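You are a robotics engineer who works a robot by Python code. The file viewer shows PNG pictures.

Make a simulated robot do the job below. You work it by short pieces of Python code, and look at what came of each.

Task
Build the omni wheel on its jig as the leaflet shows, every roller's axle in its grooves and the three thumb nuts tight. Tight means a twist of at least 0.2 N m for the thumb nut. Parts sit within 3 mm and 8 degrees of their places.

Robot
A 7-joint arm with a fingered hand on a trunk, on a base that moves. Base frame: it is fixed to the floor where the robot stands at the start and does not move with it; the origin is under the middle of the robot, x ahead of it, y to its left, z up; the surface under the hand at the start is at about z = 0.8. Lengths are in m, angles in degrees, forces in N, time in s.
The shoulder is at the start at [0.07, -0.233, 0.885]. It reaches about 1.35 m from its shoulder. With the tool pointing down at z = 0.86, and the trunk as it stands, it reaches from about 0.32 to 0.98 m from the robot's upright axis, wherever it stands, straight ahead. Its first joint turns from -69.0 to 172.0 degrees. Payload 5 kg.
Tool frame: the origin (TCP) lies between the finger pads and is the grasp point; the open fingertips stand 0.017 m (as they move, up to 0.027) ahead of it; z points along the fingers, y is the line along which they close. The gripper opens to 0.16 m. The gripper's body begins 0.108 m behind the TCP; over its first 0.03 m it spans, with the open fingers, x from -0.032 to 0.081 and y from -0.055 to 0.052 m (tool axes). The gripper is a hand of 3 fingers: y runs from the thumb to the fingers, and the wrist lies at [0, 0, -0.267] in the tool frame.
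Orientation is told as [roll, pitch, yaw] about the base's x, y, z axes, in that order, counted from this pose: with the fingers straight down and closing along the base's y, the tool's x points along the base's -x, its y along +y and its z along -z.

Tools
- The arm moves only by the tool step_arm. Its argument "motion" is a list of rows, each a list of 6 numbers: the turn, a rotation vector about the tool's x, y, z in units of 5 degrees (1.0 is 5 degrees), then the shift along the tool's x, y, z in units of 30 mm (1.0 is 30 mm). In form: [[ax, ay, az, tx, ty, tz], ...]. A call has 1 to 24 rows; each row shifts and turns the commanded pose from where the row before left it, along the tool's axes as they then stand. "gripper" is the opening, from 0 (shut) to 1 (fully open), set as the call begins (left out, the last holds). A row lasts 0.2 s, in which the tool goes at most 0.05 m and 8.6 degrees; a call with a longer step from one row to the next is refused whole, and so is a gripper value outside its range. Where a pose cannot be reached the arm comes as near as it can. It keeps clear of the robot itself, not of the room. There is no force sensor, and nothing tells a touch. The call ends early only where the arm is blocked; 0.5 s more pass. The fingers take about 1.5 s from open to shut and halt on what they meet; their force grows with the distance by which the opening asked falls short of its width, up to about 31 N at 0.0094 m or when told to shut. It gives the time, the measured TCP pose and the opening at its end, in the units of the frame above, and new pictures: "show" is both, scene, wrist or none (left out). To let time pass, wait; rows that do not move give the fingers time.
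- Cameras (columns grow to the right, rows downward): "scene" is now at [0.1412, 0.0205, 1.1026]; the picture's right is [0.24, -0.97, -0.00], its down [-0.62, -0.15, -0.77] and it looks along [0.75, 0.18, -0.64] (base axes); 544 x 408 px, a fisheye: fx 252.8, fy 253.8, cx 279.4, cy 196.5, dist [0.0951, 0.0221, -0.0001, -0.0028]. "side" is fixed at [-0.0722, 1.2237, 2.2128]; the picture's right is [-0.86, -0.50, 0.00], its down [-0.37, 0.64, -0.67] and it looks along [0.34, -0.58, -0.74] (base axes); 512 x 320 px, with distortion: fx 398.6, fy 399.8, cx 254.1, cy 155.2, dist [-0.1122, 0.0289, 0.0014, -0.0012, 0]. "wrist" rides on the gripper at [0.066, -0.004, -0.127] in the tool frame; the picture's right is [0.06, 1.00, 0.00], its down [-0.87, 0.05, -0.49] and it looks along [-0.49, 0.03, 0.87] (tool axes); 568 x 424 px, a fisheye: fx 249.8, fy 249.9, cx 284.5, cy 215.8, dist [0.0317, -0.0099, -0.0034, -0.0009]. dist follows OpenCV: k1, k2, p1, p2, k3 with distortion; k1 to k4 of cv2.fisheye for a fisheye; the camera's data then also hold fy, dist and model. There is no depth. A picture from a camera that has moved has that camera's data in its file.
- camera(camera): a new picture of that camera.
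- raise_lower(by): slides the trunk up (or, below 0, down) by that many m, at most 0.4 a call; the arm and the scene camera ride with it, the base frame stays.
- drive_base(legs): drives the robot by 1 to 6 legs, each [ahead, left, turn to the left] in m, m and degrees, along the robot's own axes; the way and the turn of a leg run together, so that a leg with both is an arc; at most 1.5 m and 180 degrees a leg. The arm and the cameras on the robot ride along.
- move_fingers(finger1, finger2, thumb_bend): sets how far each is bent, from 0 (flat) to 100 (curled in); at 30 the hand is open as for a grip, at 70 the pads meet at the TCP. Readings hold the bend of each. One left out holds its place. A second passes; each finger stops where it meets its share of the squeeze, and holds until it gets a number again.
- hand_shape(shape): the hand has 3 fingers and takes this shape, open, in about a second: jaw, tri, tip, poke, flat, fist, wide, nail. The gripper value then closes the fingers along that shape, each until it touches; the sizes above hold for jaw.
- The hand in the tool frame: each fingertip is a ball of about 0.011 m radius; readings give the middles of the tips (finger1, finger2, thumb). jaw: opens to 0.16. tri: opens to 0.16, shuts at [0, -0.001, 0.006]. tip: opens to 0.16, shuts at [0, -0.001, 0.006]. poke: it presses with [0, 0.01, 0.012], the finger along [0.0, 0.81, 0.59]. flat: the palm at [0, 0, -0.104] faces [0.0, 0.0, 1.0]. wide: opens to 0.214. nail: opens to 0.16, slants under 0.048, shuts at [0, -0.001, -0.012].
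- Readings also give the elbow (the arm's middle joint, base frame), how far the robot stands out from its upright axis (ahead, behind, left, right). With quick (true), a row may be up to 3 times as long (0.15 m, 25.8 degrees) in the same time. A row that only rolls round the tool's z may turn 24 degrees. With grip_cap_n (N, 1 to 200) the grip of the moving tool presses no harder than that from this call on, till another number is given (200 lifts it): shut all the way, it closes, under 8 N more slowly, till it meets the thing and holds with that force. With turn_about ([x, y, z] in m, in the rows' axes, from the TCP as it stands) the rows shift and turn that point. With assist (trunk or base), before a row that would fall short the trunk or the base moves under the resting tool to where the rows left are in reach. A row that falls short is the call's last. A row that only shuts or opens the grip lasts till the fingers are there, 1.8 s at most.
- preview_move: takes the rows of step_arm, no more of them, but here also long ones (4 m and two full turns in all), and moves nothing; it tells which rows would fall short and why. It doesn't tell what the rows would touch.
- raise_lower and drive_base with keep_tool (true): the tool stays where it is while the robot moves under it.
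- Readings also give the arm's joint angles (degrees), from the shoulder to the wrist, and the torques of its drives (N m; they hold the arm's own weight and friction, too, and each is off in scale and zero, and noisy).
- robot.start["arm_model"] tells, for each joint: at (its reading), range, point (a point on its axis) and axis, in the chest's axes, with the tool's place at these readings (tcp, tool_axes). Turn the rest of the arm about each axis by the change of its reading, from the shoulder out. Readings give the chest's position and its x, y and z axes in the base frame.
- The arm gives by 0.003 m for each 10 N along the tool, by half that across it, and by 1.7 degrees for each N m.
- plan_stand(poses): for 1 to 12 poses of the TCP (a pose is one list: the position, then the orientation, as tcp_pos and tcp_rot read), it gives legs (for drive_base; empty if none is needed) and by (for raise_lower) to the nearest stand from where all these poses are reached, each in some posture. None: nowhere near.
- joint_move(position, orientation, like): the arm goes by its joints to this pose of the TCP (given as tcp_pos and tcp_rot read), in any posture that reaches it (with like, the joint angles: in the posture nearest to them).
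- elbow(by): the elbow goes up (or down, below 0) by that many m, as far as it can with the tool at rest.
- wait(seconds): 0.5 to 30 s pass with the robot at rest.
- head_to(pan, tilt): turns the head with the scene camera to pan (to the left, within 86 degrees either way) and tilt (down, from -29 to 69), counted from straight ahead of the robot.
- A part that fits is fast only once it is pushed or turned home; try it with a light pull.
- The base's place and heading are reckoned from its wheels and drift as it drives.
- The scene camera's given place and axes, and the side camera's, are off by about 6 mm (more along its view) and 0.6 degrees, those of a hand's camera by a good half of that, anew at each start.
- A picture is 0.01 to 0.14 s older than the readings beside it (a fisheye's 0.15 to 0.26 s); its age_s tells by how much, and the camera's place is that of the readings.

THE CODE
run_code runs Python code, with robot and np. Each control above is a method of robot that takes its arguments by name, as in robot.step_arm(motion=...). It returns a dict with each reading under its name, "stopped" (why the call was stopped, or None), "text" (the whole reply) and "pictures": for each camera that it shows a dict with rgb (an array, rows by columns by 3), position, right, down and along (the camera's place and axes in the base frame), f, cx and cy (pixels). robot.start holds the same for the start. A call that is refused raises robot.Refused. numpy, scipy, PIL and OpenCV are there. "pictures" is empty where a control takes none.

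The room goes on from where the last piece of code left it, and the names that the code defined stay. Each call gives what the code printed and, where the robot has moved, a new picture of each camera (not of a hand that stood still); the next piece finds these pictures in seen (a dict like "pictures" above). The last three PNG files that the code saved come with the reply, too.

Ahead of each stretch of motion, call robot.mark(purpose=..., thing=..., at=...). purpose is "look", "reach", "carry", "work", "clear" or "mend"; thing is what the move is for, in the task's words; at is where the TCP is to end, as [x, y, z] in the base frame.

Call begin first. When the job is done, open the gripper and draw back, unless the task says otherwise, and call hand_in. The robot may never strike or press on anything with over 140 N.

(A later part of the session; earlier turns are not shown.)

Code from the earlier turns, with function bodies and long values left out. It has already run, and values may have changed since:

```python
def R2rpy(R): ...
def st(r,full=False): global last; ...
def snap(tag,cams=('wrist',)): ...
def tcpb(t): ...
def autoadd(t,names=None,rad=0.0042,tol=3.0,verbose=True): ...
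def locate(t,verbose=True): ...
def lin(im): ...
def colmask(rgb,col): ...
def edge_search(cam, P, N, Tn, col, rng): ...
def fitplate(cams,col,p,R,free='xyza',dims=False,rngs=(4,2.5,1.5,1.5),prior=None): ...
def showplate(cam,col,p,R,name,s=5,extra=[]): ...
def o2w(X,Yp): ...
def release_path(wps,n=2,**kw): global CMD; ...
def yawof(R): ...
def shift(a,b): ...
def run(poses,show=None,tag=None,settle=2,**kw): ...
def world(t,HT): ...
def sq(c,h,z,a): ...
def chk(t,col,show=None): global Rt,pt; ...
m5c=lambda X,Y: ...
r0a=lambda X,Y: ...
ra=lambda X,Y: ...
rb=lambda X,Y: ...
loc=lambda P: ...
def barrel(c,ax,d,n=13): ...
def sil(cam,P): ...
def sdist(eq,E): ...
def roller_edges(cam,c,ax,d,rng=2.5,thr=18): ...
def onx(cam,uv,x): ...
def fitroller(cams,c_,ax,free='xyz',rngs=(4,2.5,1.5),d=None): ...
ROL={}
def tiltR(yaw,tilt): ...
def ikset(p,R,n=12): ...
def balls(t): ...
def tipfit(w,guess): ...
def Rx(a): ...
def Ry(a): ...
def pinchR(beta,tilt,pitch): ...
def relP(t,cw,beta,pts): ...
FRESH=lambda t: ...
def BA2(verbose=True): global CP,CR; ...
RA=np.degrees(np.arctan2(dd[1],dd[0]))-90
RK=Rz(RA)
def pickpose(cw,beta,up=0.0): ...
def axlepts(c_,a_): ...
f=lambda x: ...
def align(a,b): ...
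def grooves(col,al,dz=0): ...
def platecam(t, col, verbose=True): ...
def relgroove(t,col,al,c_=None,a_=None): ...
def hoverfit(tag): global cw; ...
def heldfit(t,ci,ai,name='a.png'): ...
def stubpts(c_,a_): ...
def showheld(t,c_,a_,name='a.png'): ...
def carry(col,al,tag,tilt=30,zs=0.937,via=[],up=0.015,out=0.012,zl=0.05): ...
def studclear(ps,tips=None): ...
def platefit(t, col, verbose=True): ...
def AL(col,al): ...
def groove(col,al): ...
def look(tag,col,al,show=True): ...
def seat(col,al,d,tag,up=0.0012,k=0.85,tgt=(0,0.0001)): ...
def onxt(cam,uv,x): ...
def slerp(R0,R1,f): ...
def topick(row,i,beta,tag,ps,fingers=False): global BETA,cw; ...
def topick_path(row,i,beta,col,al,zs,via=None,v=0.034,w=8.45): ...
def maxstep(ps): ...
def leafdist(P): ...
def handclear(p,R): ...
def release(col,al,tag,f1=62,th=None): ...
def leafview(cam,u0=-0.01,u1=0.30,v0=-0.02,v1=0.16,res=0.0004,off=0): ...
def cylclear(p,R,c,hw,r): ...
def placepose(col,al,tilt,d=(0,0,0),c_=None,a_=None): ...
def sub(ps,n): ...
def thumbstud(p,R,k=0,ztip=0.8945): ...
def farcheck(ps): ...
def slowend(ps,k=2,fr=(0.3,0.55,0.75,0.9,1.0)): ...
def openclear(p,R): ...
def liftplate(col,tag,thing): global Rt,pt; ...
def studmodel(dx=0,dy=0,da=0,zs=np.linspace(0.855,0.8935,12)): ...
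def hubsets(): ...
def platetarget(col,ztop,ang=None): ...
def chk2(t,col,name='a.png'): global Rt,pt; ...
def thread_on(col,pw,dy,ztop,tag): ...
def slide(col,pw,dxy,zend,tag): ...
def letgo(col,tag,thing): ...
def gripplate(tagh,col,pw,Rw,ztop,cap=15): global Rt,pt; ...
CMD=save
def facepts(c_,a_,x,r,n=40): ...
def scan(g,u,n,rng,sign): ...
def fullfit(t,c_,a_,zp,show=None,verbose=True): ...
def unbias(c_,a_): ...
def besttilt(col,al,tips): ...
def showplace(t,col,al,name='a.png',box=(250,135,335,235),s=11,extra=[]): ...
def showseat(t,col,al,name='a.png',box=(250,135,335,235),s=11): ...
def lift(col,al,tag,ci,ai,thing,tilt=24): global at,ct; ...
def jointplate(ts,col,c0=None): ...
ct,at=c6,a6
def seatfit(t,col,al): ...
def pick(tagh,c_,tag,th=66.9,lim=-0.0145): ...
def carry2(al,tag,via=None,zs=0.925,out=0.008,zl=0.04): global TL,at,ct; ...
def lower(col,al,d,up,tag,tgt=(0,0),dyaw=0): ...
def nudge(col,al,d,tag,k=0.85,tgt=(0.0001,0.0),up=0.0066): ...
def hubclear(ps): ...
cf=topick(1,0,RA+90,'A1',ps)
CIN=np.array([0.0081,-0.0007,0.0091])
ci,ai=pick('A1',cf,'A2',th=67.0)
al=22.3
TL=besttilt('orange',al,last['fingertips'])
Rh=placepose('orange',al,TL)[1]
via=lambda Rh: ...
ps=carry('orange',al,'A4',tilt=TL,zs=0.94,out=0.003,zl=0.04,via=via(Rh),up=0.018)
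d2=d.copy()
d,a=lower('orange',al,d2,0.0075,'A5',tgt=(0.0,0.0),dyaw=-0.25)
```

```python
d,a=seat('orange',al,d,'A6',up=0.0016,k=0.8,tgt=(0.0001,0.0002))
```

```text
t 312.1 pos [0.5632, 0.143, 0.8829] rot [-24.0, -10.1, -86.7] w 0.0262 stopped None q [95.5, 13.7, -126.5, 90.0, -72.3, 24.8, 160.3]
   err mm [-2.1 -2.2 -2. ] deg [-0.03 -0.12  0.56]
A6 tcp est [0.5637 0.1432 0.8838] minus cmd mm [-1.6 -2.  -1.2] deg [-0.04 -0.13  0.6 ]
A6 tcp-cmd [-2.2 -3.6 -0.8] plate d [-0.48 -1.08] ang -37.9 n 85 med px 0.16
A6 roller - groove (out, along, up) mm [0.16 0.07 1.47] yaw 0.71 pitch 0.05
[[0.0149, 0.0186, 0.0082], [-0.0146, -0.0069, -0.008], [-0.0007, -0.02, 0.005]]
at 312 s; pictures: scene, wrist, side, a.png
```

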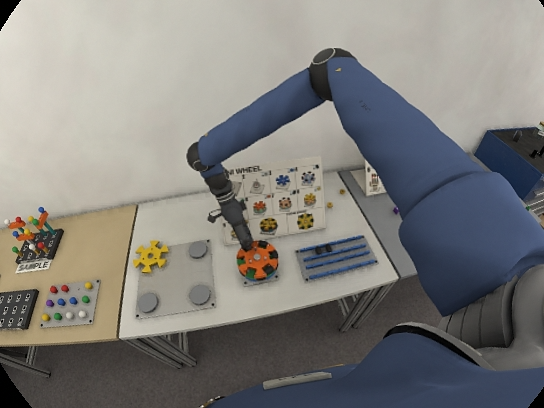

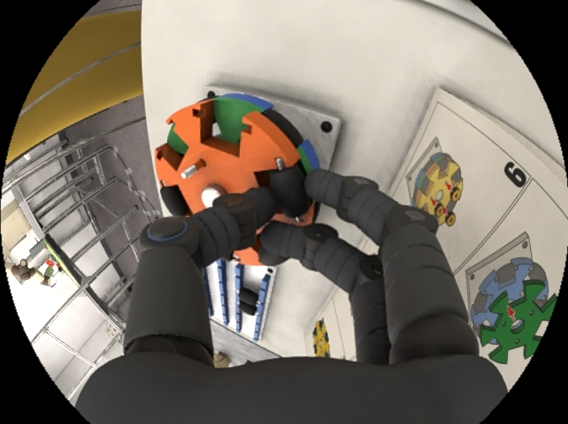

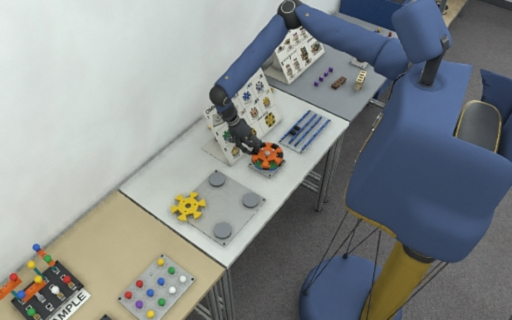

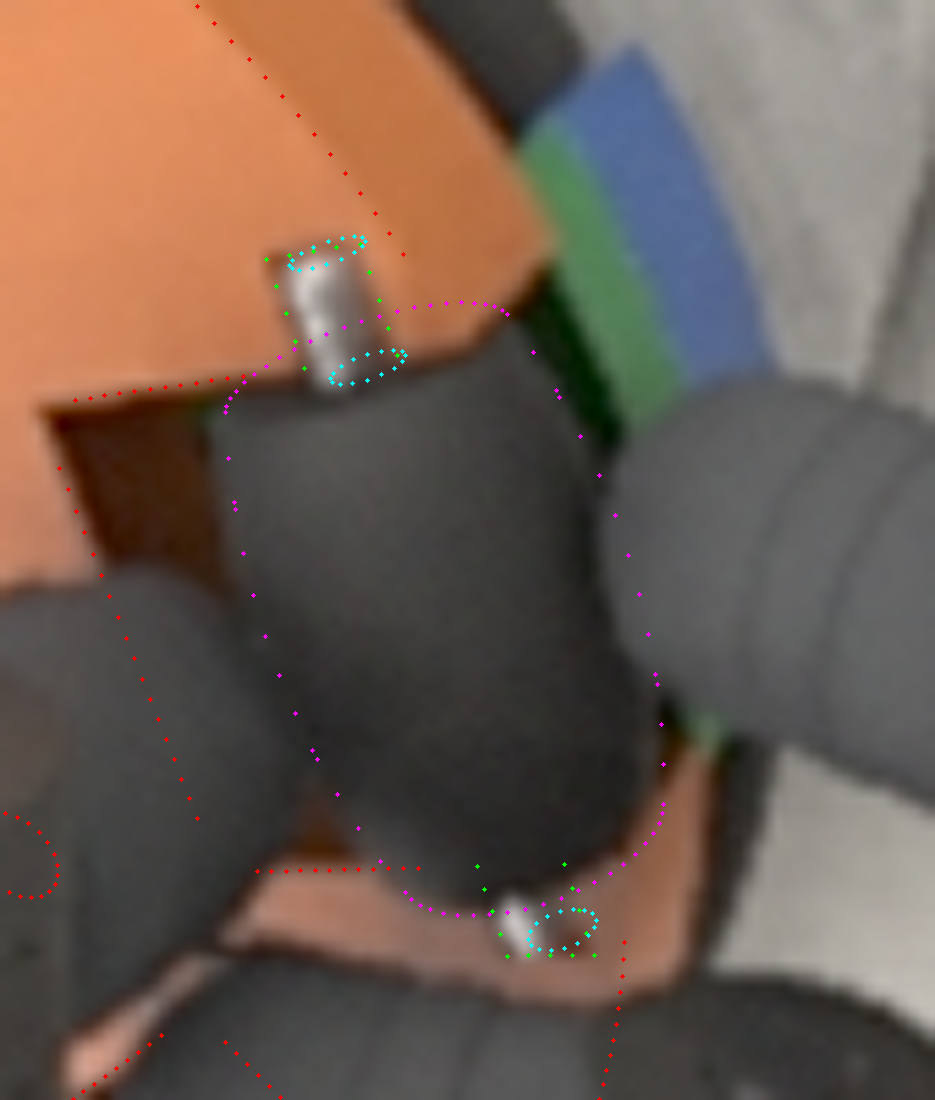

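```python
release('orange',al,'A7',th=65.3); seatfit('A7','orange',al)
```

```text
t 313.0 pos [0.5632, 0.1431, 0.8831] rot [-24.0, -10.1, -86.7] w 0.0343 stopped None q [95.5, 13.7, -126.5, 90.0, -72.3, 24.8, 160.4]
A7 tcp est [0.5637 0.1433 0.884 ] minus cmd mm [-1.6 -1.9 -0.9] deg [-0.04 -0.14  0.61]
A7 tcp-cmd [-2.3 -3.7 -0.9] plate d [-0.48 -1.02] ang -37.84 n 87 med px 0.13
A7 roller - groove (out, along, up) mm [ 0.07 -0.09  1.38] yaw 0.66 pitch 0.03
[[0.0153, 0.0247, 0.0069], [-0.0146, -0.0069, -0.008], [0.0002, -0.0217, 0.0043]]
seated fit [2.12 1.51 0.6 ] 0.42 46
at 313 s; pictures: scene, wrist, side, a.png
```

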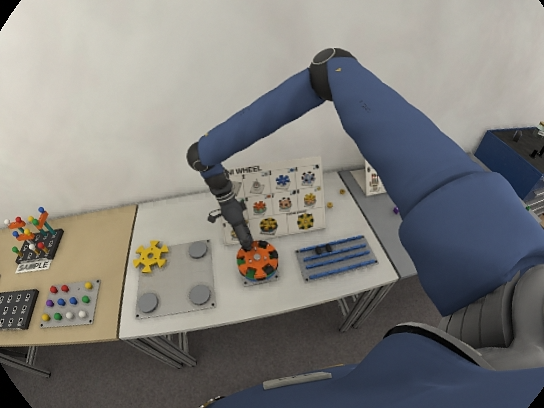

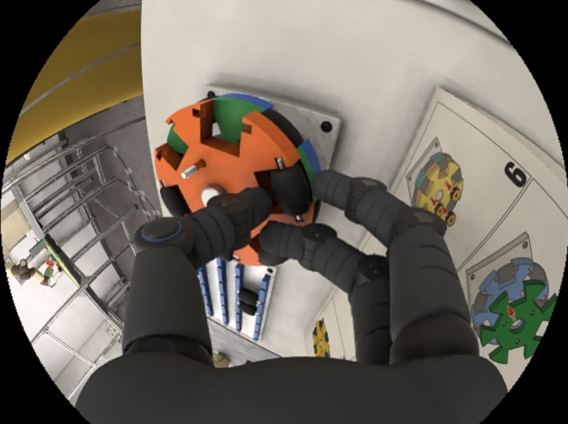

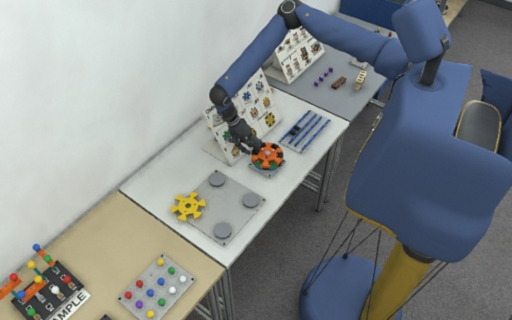

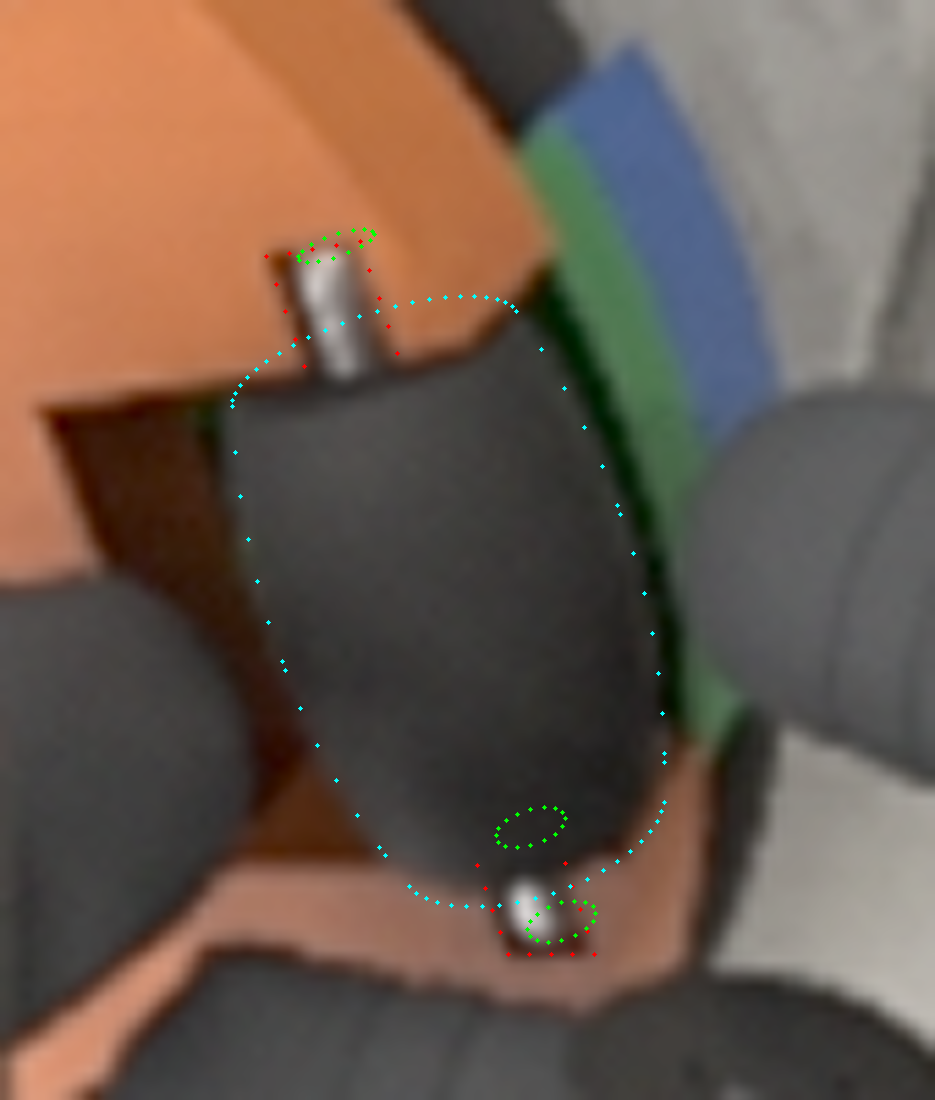

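```python
OFFP=np.array([-0.0008,-0.0024,-0.0005])
ps=topick_path(1,1,RA+90,'orange',al,0.94,via=lambda R:[(np.array([0.52,0.0,0.935]),slerp(CMD[1],R,0.65))])
print(len(ps),studclear(ps),hubclear(ps),maxstep(ps),min(handclear(p,R).min() for p,R in ps))
cf=topick(1,1,RA+90,'B1',ps)
```

```text
14 [ 10  13  25  19  19  38  56  74  92 115 142 165 170 170] [-1, 6, 22, 27, 26, 27, 27, 32, 43, 55, 74, 86, 81, 79] [ 8.2 33.2] 22
14 rows
t 316.4 pos [0.4883, -0.1118, 0.8399] rot [-2.8, -1.2, -27.4] w 0.0352 stopped None q [90.5, 53.2, -122.2, 116.6, -63.9, -15.0, 87.9]
   err mm [-1.5 -2.9  0.5] deg [-0.06 -0.1   0.42]
B1 tcp est [ 0.4883 -0.1117  0.8401] minus cmd mm [-1.4 -2.8  0.7] deg [-0.09 -0.14  0.39]
[[0.0148, 0.0268, 0.0077], [-0.0148, -0.0085, -0.0081], [0.0002, -0.0217, 0.0043]] [62.0, 79.0, 65.0]
B1 [('jFR', array([ 1.8, -1.4])), ('rFL', array([ 1.3, -1.5])), ('rNL', array([ 0.8, -2.8]))]
B1 tcp [ 0.4898 -0.1127  0.8389] [ -2.85  -1.27 -27.49] minus cmd [ 0.  -3.8 -0.4] px 0.12
roller [-0.8 -0.1  0. ] 0.23 67
tips rel roller [[5.5, 27.9, 10.9], [20.5, -14.7, 29.1], [1.8, -22.3, 17.1]]
at 316 s; pictures: scene, wrist, side, a.png
```

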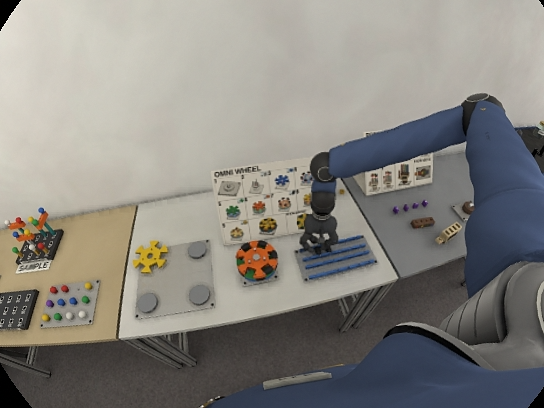

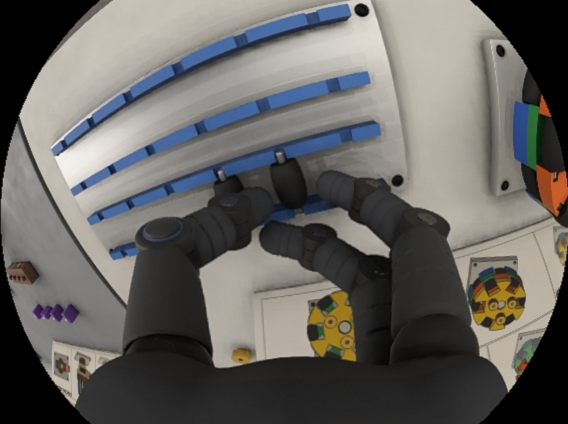

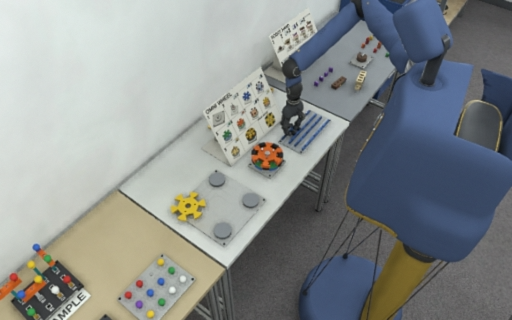

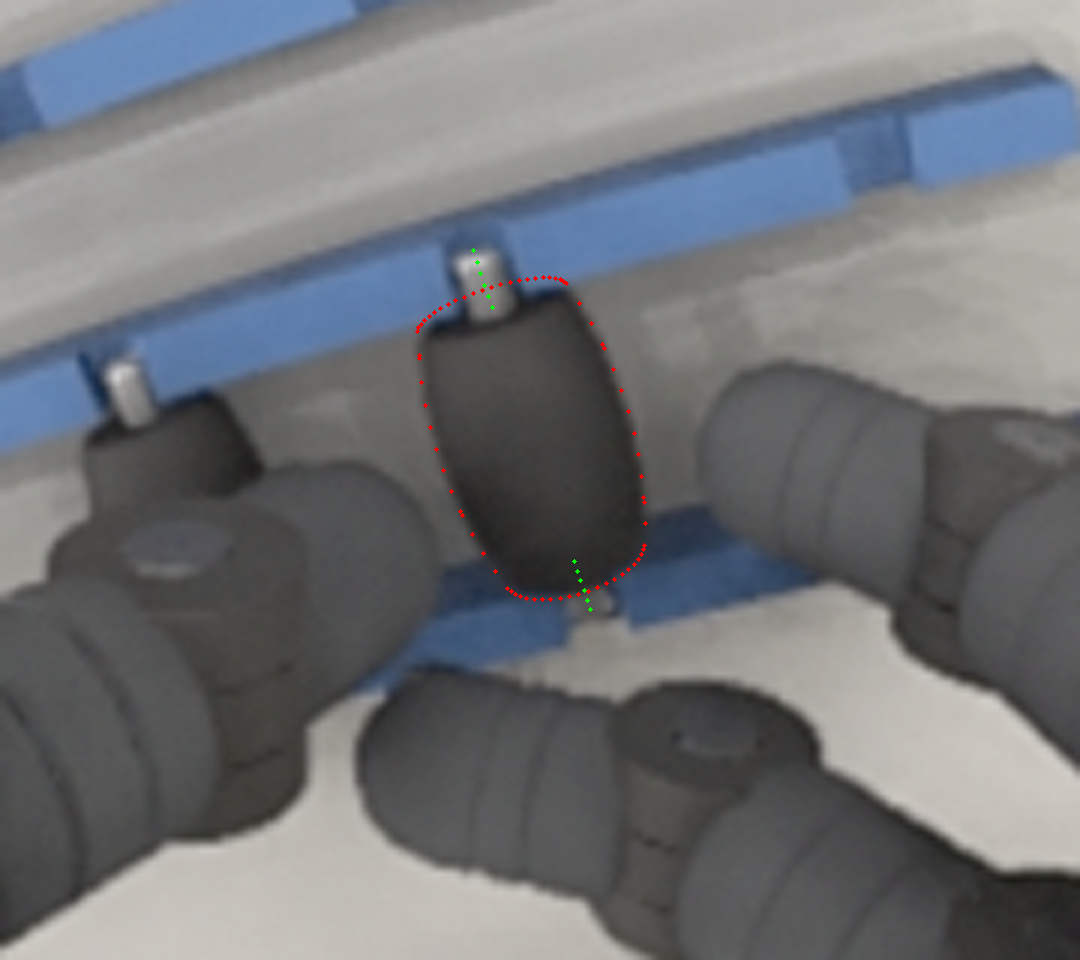

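```python
ci,ai=pick('B1',cf,'B2',th=67.0); al=82.2; lift('orange',al,'B3',ci,ai,'roller to the left notch of the orange plate')
print(CMD[0],R2rpy(CMD[1]))
```

```text
move mm [ -1.9   0.4 -11.1]
t 317.5 pos [0.4875, -0.1118, 0.8282] rot [-2.8, -1.2, -27.4] w 0.035 stopped None q [89.4, 52.9, -122.2, 116.0, -63.2, -15.6, 87.7]
   err mm [-0.3 -3.3 -0.1] deg [-0.06 -0.1   0.42]
t 318.5 pos [0.487, -0.1115, 0.8286] rot [-2.7, -1.1, -27.4] w 0.0265 stopped None q [89.5, 53.1, -122.2, 116.0, -63.1, -15.5, 87.5]
[[0.0148, 0.0202, 0.0076], [-0.0146, -0.0074, -0.0079], [-0.0005, -0.0173, 0.0048]] [64.0, 79.0, 67.0]
B2 tcp est [ 0.4874 -0.1116  0.8284] minus cmd mm [-0.4 -3.   0.1] deg [ 0.06 -0.11  0.4 ]
B2 tcp [ 0.4877 -0.112   0.829 ] [ -2.68  -1.16 -27.54] minus cmd [-0.1 -3.5  0.7] px 0.17
in hand [ 7.9 -0.9 10.2] [-0.934  0.357  0.002]
t 320.6 pos [0.4871, -0.1117, 0.8401] rot [-2.8, -1.2, -27.4] w 0.0244 stopped None q [90.3, 53.4, -121.7, 116.8, -64.2, -15.2, 88.1]
   err mm [-0.7 -3.2 -0.2] deg [-0.06 -0.1   0.42]
B3 tcp est [ 0.4872 -0.1121  0.8397] minus cmd mm [-0.6 -3.6 -0.7] deg [-0.1  -0.1   0.38]
[[0.0152, 0.0177, 0.0096], [-0.0146, -0.0074, -0.0079], [-0.0005, -0.0173, 0.0048]] [65.0, 79.0, 67.0]
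B3 [ 7.14 -0.54 14.12] [-0.937  0.337  0.09 ] med 0.17 65 12 20
held [ 7.53 -0.58 13.22] [-0.935  0.333  0.119]
[ 0.4878 -0.1085  0.8403] [ -2.7973  -1.0844 -27.8222]
at 321 s; pictures: scene, wrist, side, a.png, b.png
```

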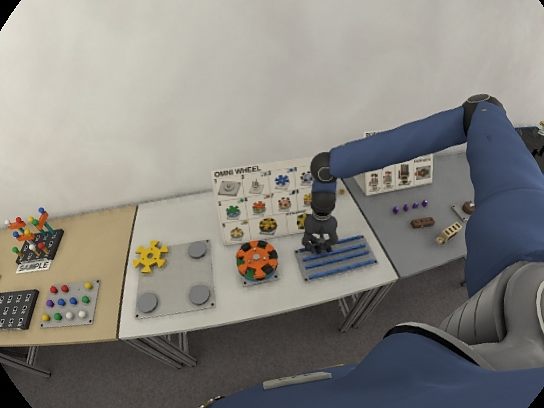

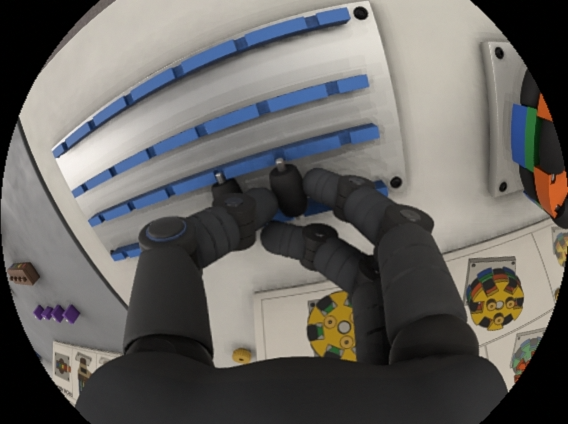

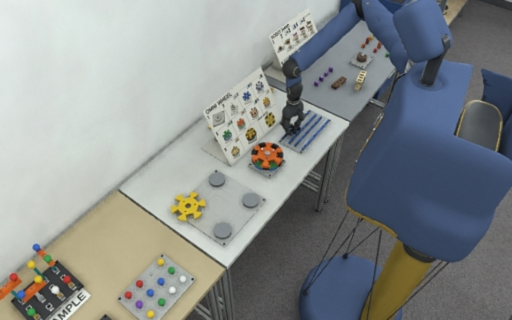

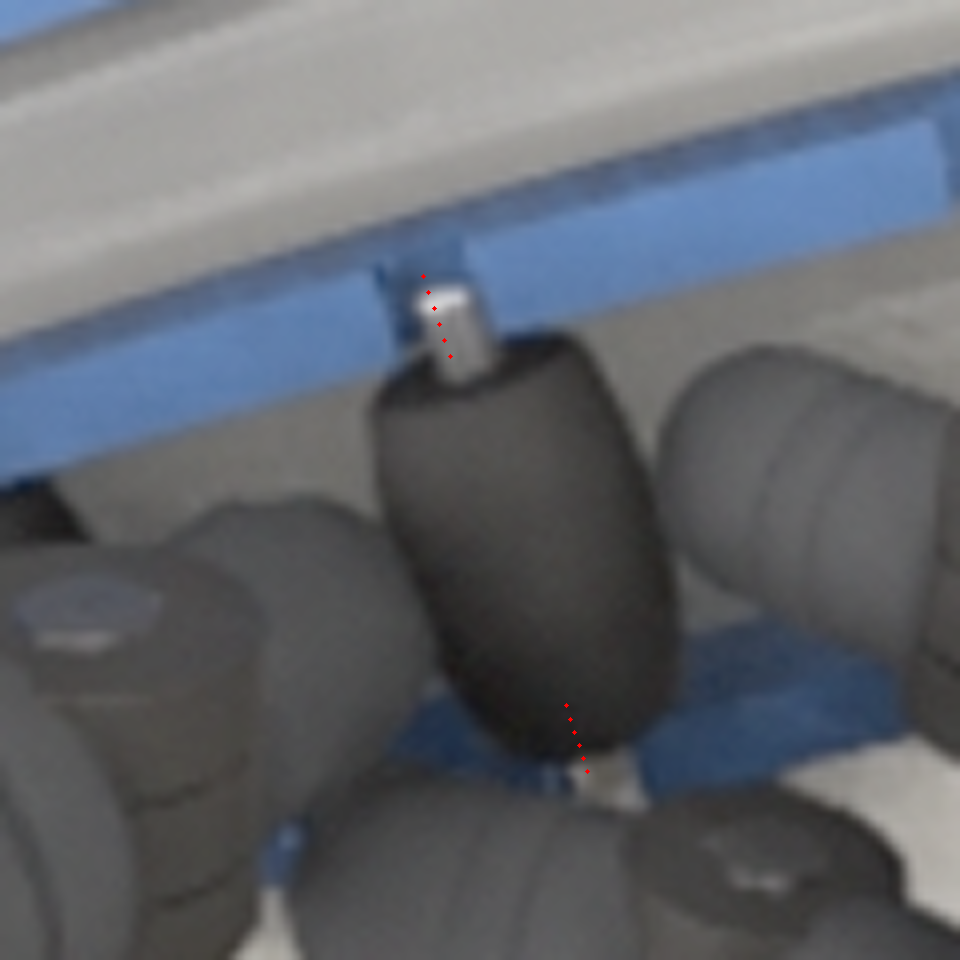

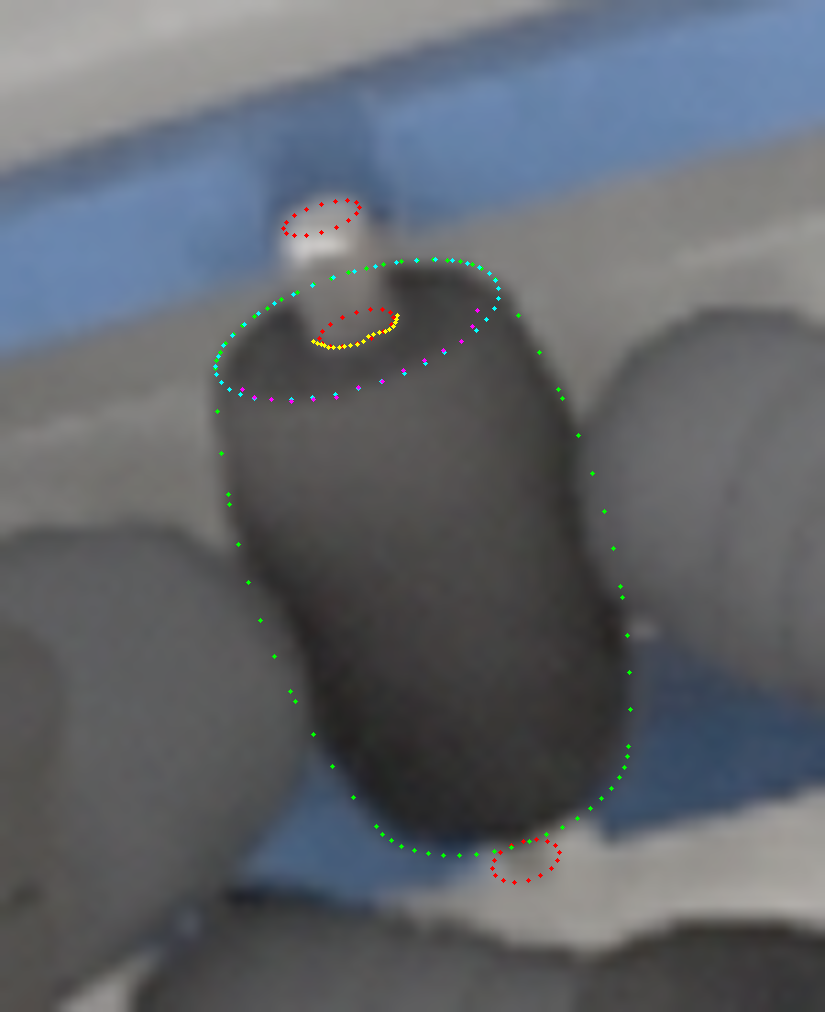

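```python
import inspect
robot.mark(purpose='mend',thing='roller that crept in the pinch: set it back and grip it deeper',at=[0.4875,-0.1118,0.8272])
p3,R3=tcpb('B3'); cnow=p3+R3@ct; print('roller now',np.round(cnow,4),'rack pos',np.round(cf,4),np.round((cnow-cf)*1e3,1))
dz=-(cnow[2]-cf[2])+0.0003
run([(CMD[0]+np.array([0,0,dz*f]),CMD[1]) for f in (0.4,0.75,1.0)])
st(robot.move_fingers(finger1=62,thumb_bend=65.3)); snap('B4')
cf2=hoverfit('B4'); print(cf2,np.round((cf2-cf)*1e3,1))
p4,R4=tcpb('B4'); print('in hand',np.round(R4.T@(cf2-p4)*1e3,1))
print(ROL[1,1], CIN)
```

```text
roller now [ 0.4802 -0.1099  0.8263] rack pos [ 0.4803 -0.1097  0.8186] [-0.1 -0.2  7.7]
t 321.4 pos [0.488, -0.1121, 0.8324] rot [-2.8, -1.2, -27.4] w 0.024 stopped None q [89.6, 53.1, -121.8, 116.3, -63.7, -15.5, 87.7]
   err mm [ 0.2 -3.6 -0.6] deg [-0.06 -0.1   0.42]
t 322.7 pos [0.4883, -0.112, 0.8325] rot [-2.8, -1.2, -27.4] w 0.0355 stopped None q [89.6, 53.2, -121.8, 116.3, -63.7, -15.5, 87.7]
B4 tcp est [ 0.4882 -0.1117  0.8318] minus cmd mm [ 0.4 -3.2 -1.2] deg [-0.09 -0.1   0.36]
B4 [('jFR', array([-0.9, -1.2])), ('rFL', array([-1. , -0.9])), ('rNL', array([-1. ,  0.1]))]
B4 tcp [ 0.4885 -0.1115  0.833 ] [ -2.79  -1.22 -27.5 ] minus cmd [ 0.6 -3.   0. ] px 0.15
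roller [0.6 0.8 0. ] 0.24 70
tips rel roller [[3.2, 27.0, 4.8], [18.2, -13.0, 22.6], [-0.7, -21.7, 10.0]]
[ 0.4819 -0.1089  0.8186] [1.6 0.8 0. ]
in hand [ 7.4 -0.  14.2]
[ 0.4811 -0.1097  0.8186] [ 0.0081 -0.0007  0.0091]
at 323 s; pictures: scene, wrist, side, a.png
```

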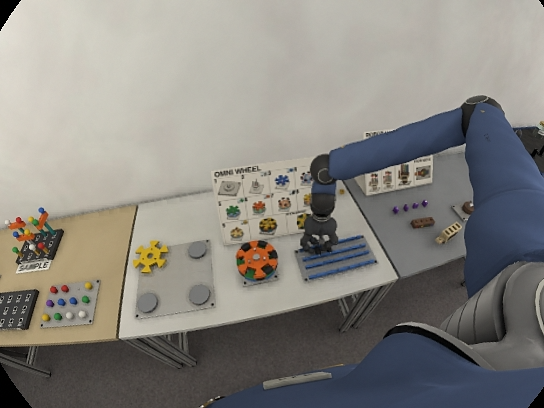

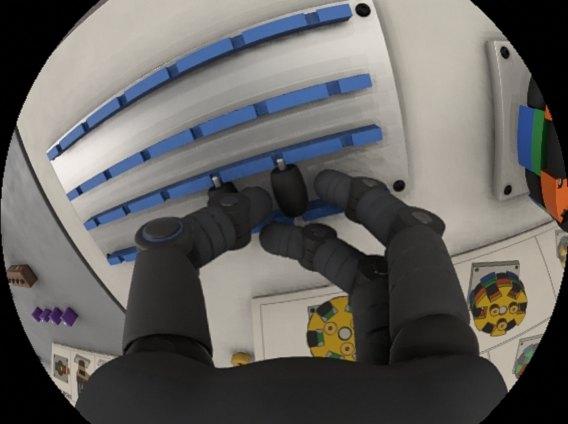

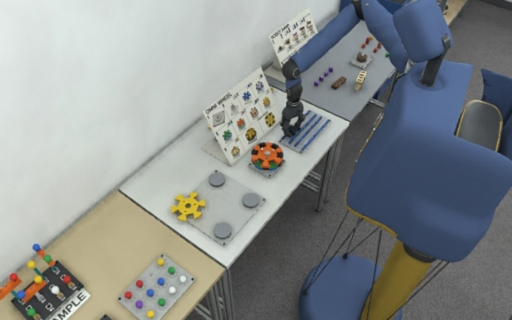

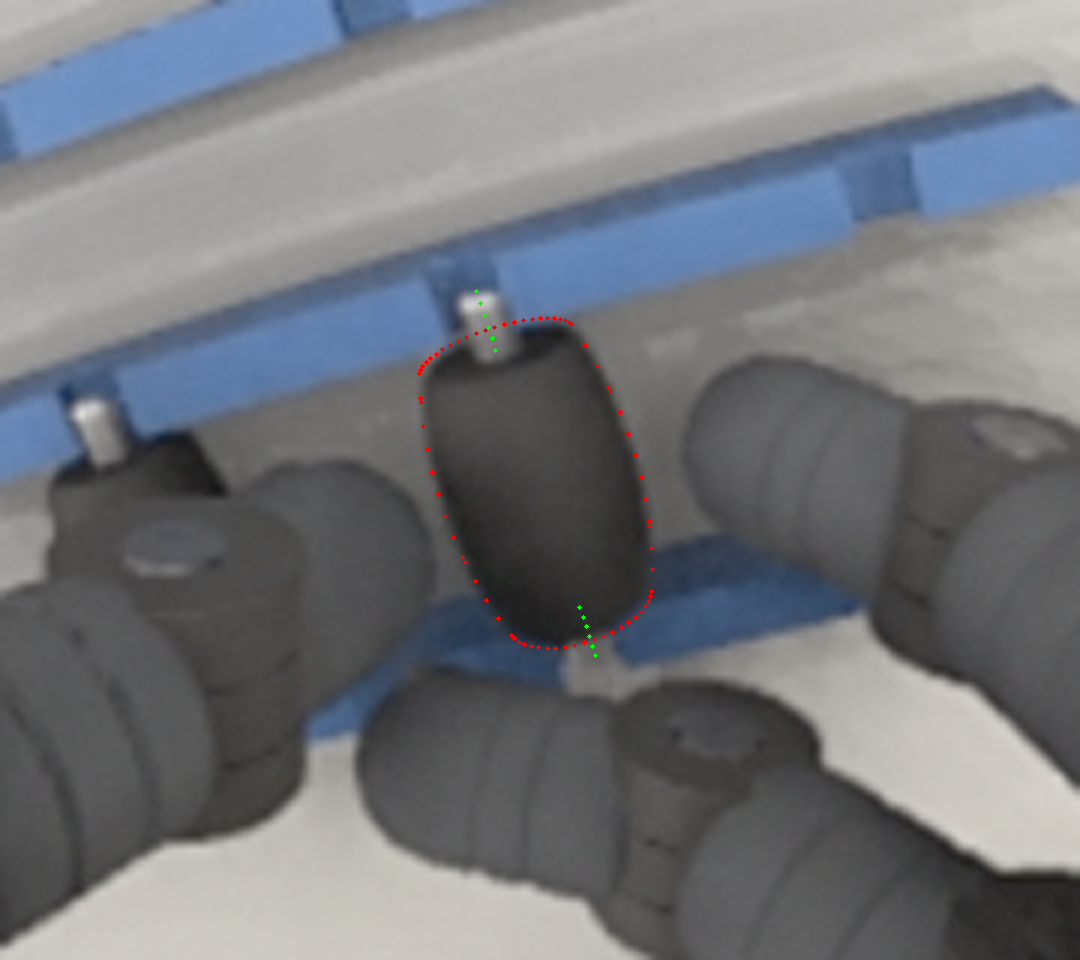

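```python
p4,R4=tcpb('B4'); dl=(cf2-R4@np.array([0.0081,-0.0007,0.0086]))-p4; print(np.round(dl*1e3,1))
run([(CMD[0]+dl*f,CMD[1]) for f in ([1,1,0.4],[1,1,0.8],[1,1,1])])
st(robot.move_fingers(finger1=70,thumb_bend=67.0)); print(last['fingertips'],last['bend'])
snap('B5'); autoadd('B5',verbose=False); locate('B5')
p5,R5=tcpb('B5'); ci=R5.T@(cf2-p5); ai=R5.T@RK[:,0]; ai=ai*-np.sign(ai[0]); print('in hand',np.round(ci*1e3,1),np.round(ai,3))
print(unbias(*fullfit('B5',ci,ai,ci[2]+0.001,'b.png')))
```

```text
[ 0.9 -0.  -5.6]
t 323.8 pos [0.488, -0.1111, 0.8274] rot [-2.8, -1.2, -27.4] w 0.0354 stopped None q [89.1, 52.9, -121.8, 115.8, -63.4, -15.7, 87.5]
   err mm [-0.8 -2.5  0. ] deg [-0.06 -0.1   0.42]
t 324.9 pos [0.4885, -0.1121, 0.8279] rot [-2.8, -1.2, -27.4] w 0.0264 stopped None q [89.2, 53.0, -121.8, 115.8, -63.4, -15.6, 87.5]
[[0.0157, 0.0201, 0.0075], [-0.0147, -0.0068, -0.0076], [-0.0003, -0.0189, 0.0053]] [65.0, 79.0, 67.0]
B5 tcp est [ 0.4885 -0.1117  0.8281] minus cmd mm [-0.2 -3.2  0.8] deg [-0.05 -0.09  0.35]
B5 tcp [ 0.4891 -0.1119  0.8281] [ -2.79  -1.19 -27.57] minus cmd [ 0.3 -3.3  0.7] px 0.05
in hand [ 8.  -0.2  9.3] [-0.934  0.358  0.002]
B5 [7.64 0.58 9.88] [-0.932  0.361 -0.022] med 0.2 69 15 20
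(array([0.008 , 0.0005, 0.009 ]), array([-0.9338,  0.3577,  0.0077]))
at 325 s; pictures: scene, wrist, side, b.png
```

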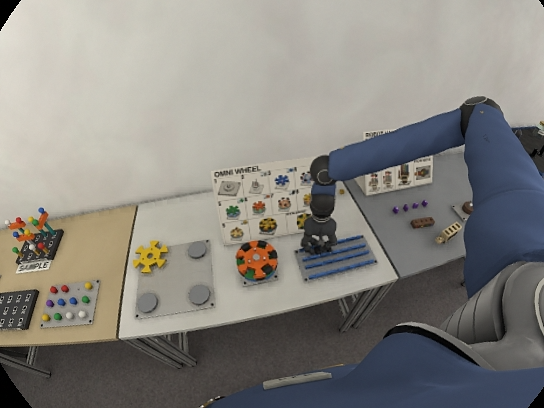

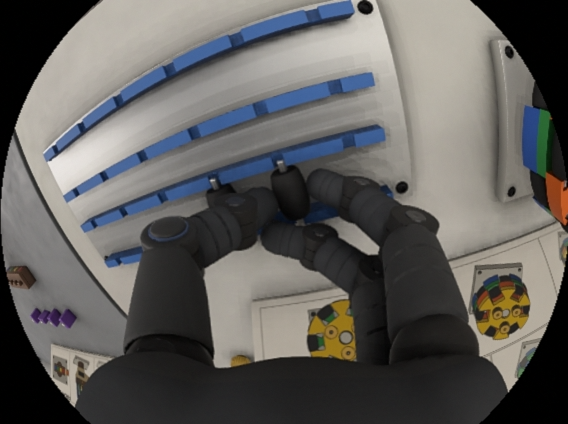

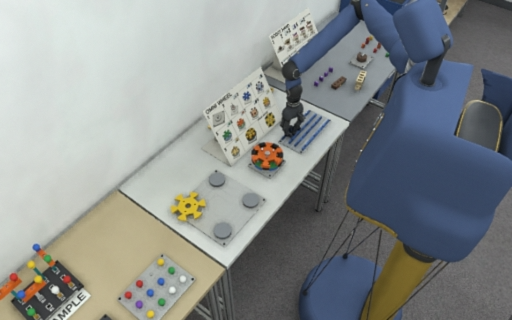

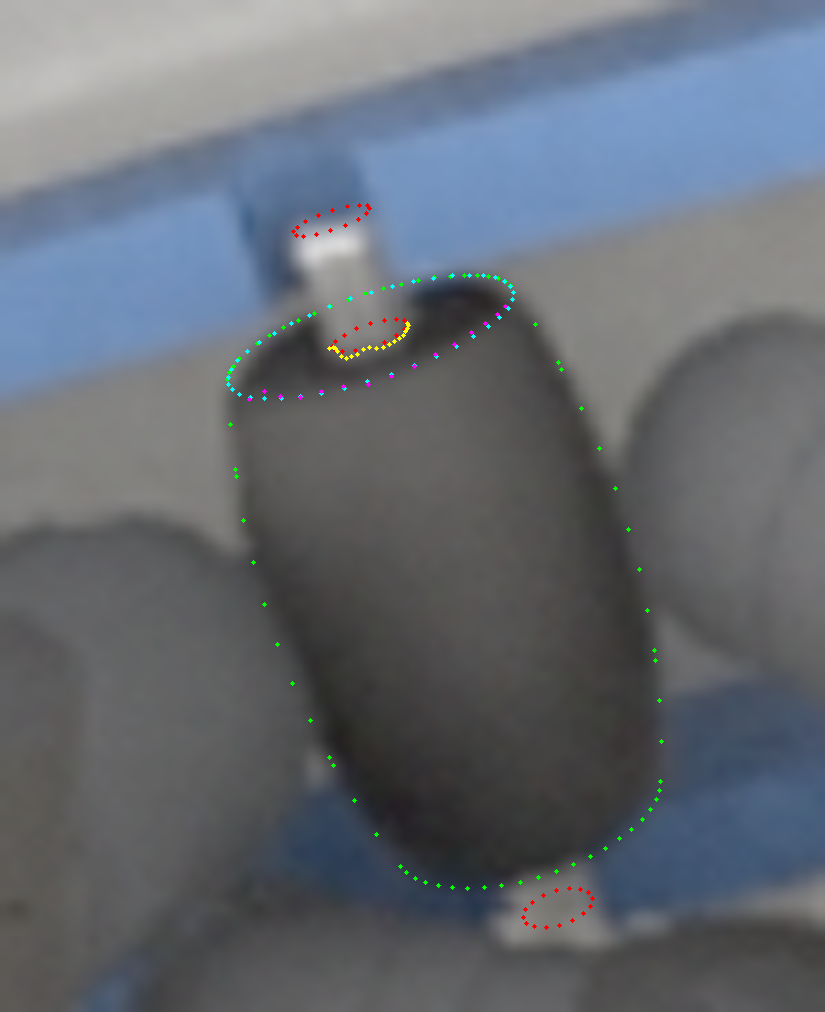

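```python
al=82.2; lift('orange',al,'B6',ci,ai,'roller to the left notch of the orange plate')
print(placepose('orange',al,26)[0],R2rpy(placepose('orange',al,26)[1]))
```

```text
t 326.7 pos [0.4891, -0.1115, 0.8387] rot [-2.8, -1.2, -27.4] w 0.0243 stopped None q [90.0, 53.4, -121.3, 116.7, -64.4, -15.2, 88.0]
   err mm [ 0.3 -2.9 -0.7] deg [-0.06 -0.1   0.42]
B6 tcp est [ 0.4894 -0.1116  0.8394] minus cmd mm [ 0.7 -3.  -0. ] deg [-0.06 -0.13  0.36]
[[0.0147, 0.0189, 0.0077], [-0.0147, -0.0068, -0.0076], [-0.0003, -0.0189, 0.0053]] [66.0, 79.0, 67.0]
B6 [ 9.48  0.42 15.78] [-0.918  0.396 -0.03 ] med 0.17 50 15 20
held [ 9.85  0.37 14.88] [-0.92   0.393 -0.   ]
[0.5172 0.1893 0.8866] [-24.1667  -9.8921 -28.8354]
at 327 s; pictures: scene, wrist, side, b.png
```

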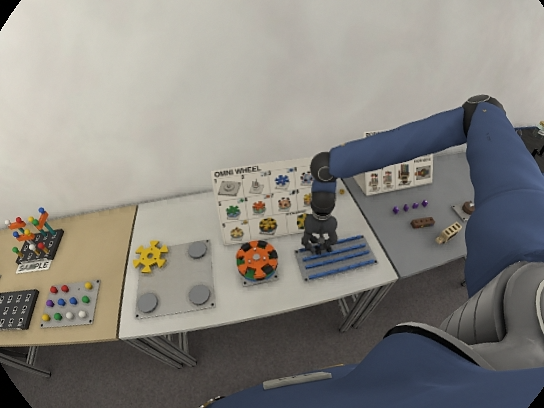

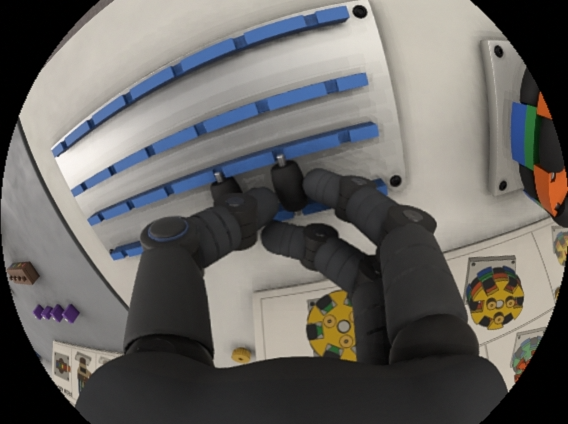

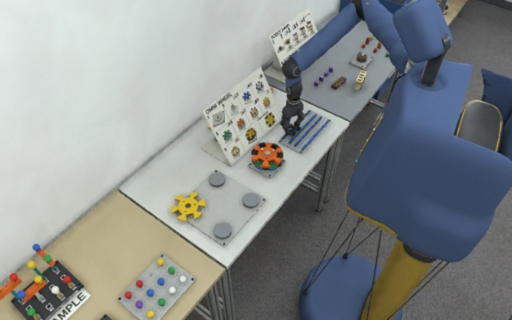

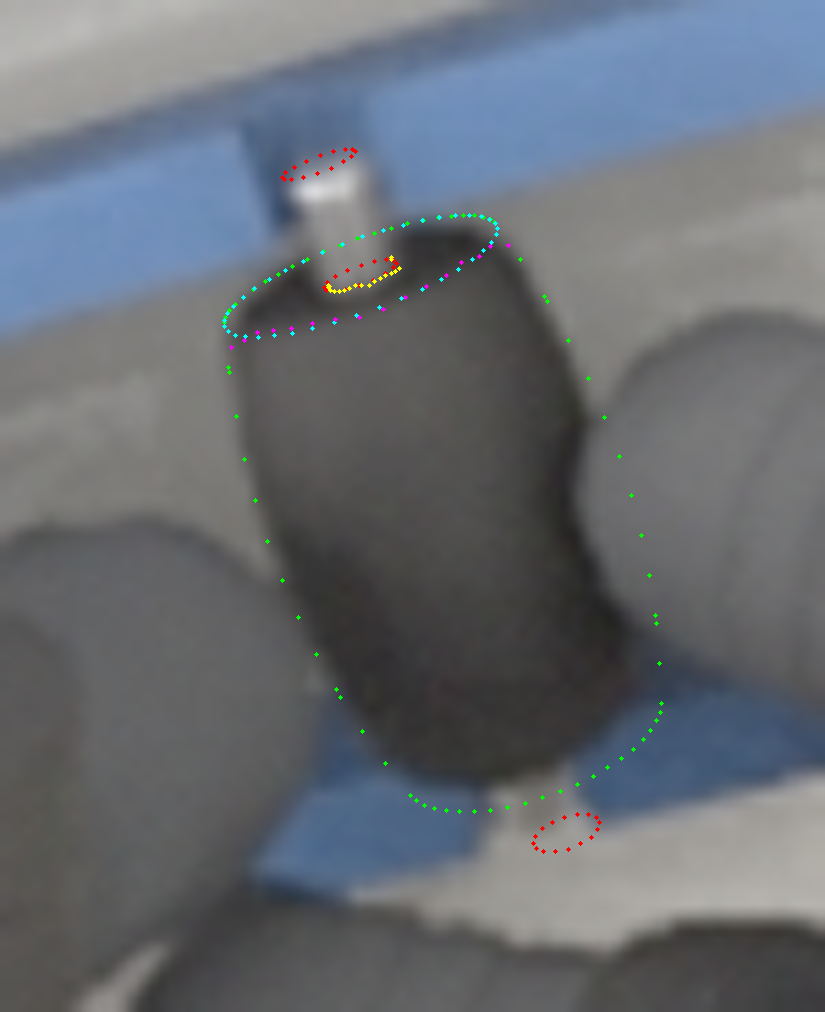

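```python
robot.mark(purpose='mend',thing='roller that stayed in the rack: pinch it again',at=[0.4885,-0.1112,0.8277])
st(robot.move_fingers(finger1=62,thumb_bend=65.3)); snap('B7')
cf=hoverfit('B7')
p4,R4=tcpb('B7'); print('in hand',np.round(R4.T@(cf-p4)*1e3,1))
print('direct fit',unbias(*fullfit('B7',R4.T@(cf-p4),ai,(R4.T@(cf-p4))[2]+0.001,'b.png')))
```

```text
t 328.0 pos [0.489, -0.1115, 0.8385] rot [-2.8, -1.2, -27.4] w 0.035 stopped None q [89.9, 53.4, -121.3, 116.7, -64.4, -15.2, 88.0]
B7 tcp est [ 0.4893 -0.1116  0.8392] minus cmd mm [ 0.6 -3.  -0.2] deg [-0.06 -0.12  0.37]
B7 [('jFR', array([-0.5, -0.4])), ('rFL', array([-0.3, -0.1])), ('rNL', array([-0.2,  0.4]))]
B7 tcp [ 0.4891 -0.1116  0.8398] [ -2.76  -1.21 -27.5 ] minus cmd [ 0.4 -3.   0.5] px 0.12
roller [1.2 0.7 0. ] 0.22 63
tips rel roller [[1.9, 28.1, 11.5], [18.2, -12.9, 29.4], [-1.1, -22.6, 17.0]]
in hand [ 7.5  0.1 21.1]
B7 [ 7.52  0.13 21.17] [-0.93   0.366 -0.021] med 0.19 63 15 20
direct fit (array([0.0079, 0.0001, 0.0203]), array([-0.9316,  0.3635,  0.0092]))
at 328 s; pictures: scene, wrist, side, a.png, b.png
```

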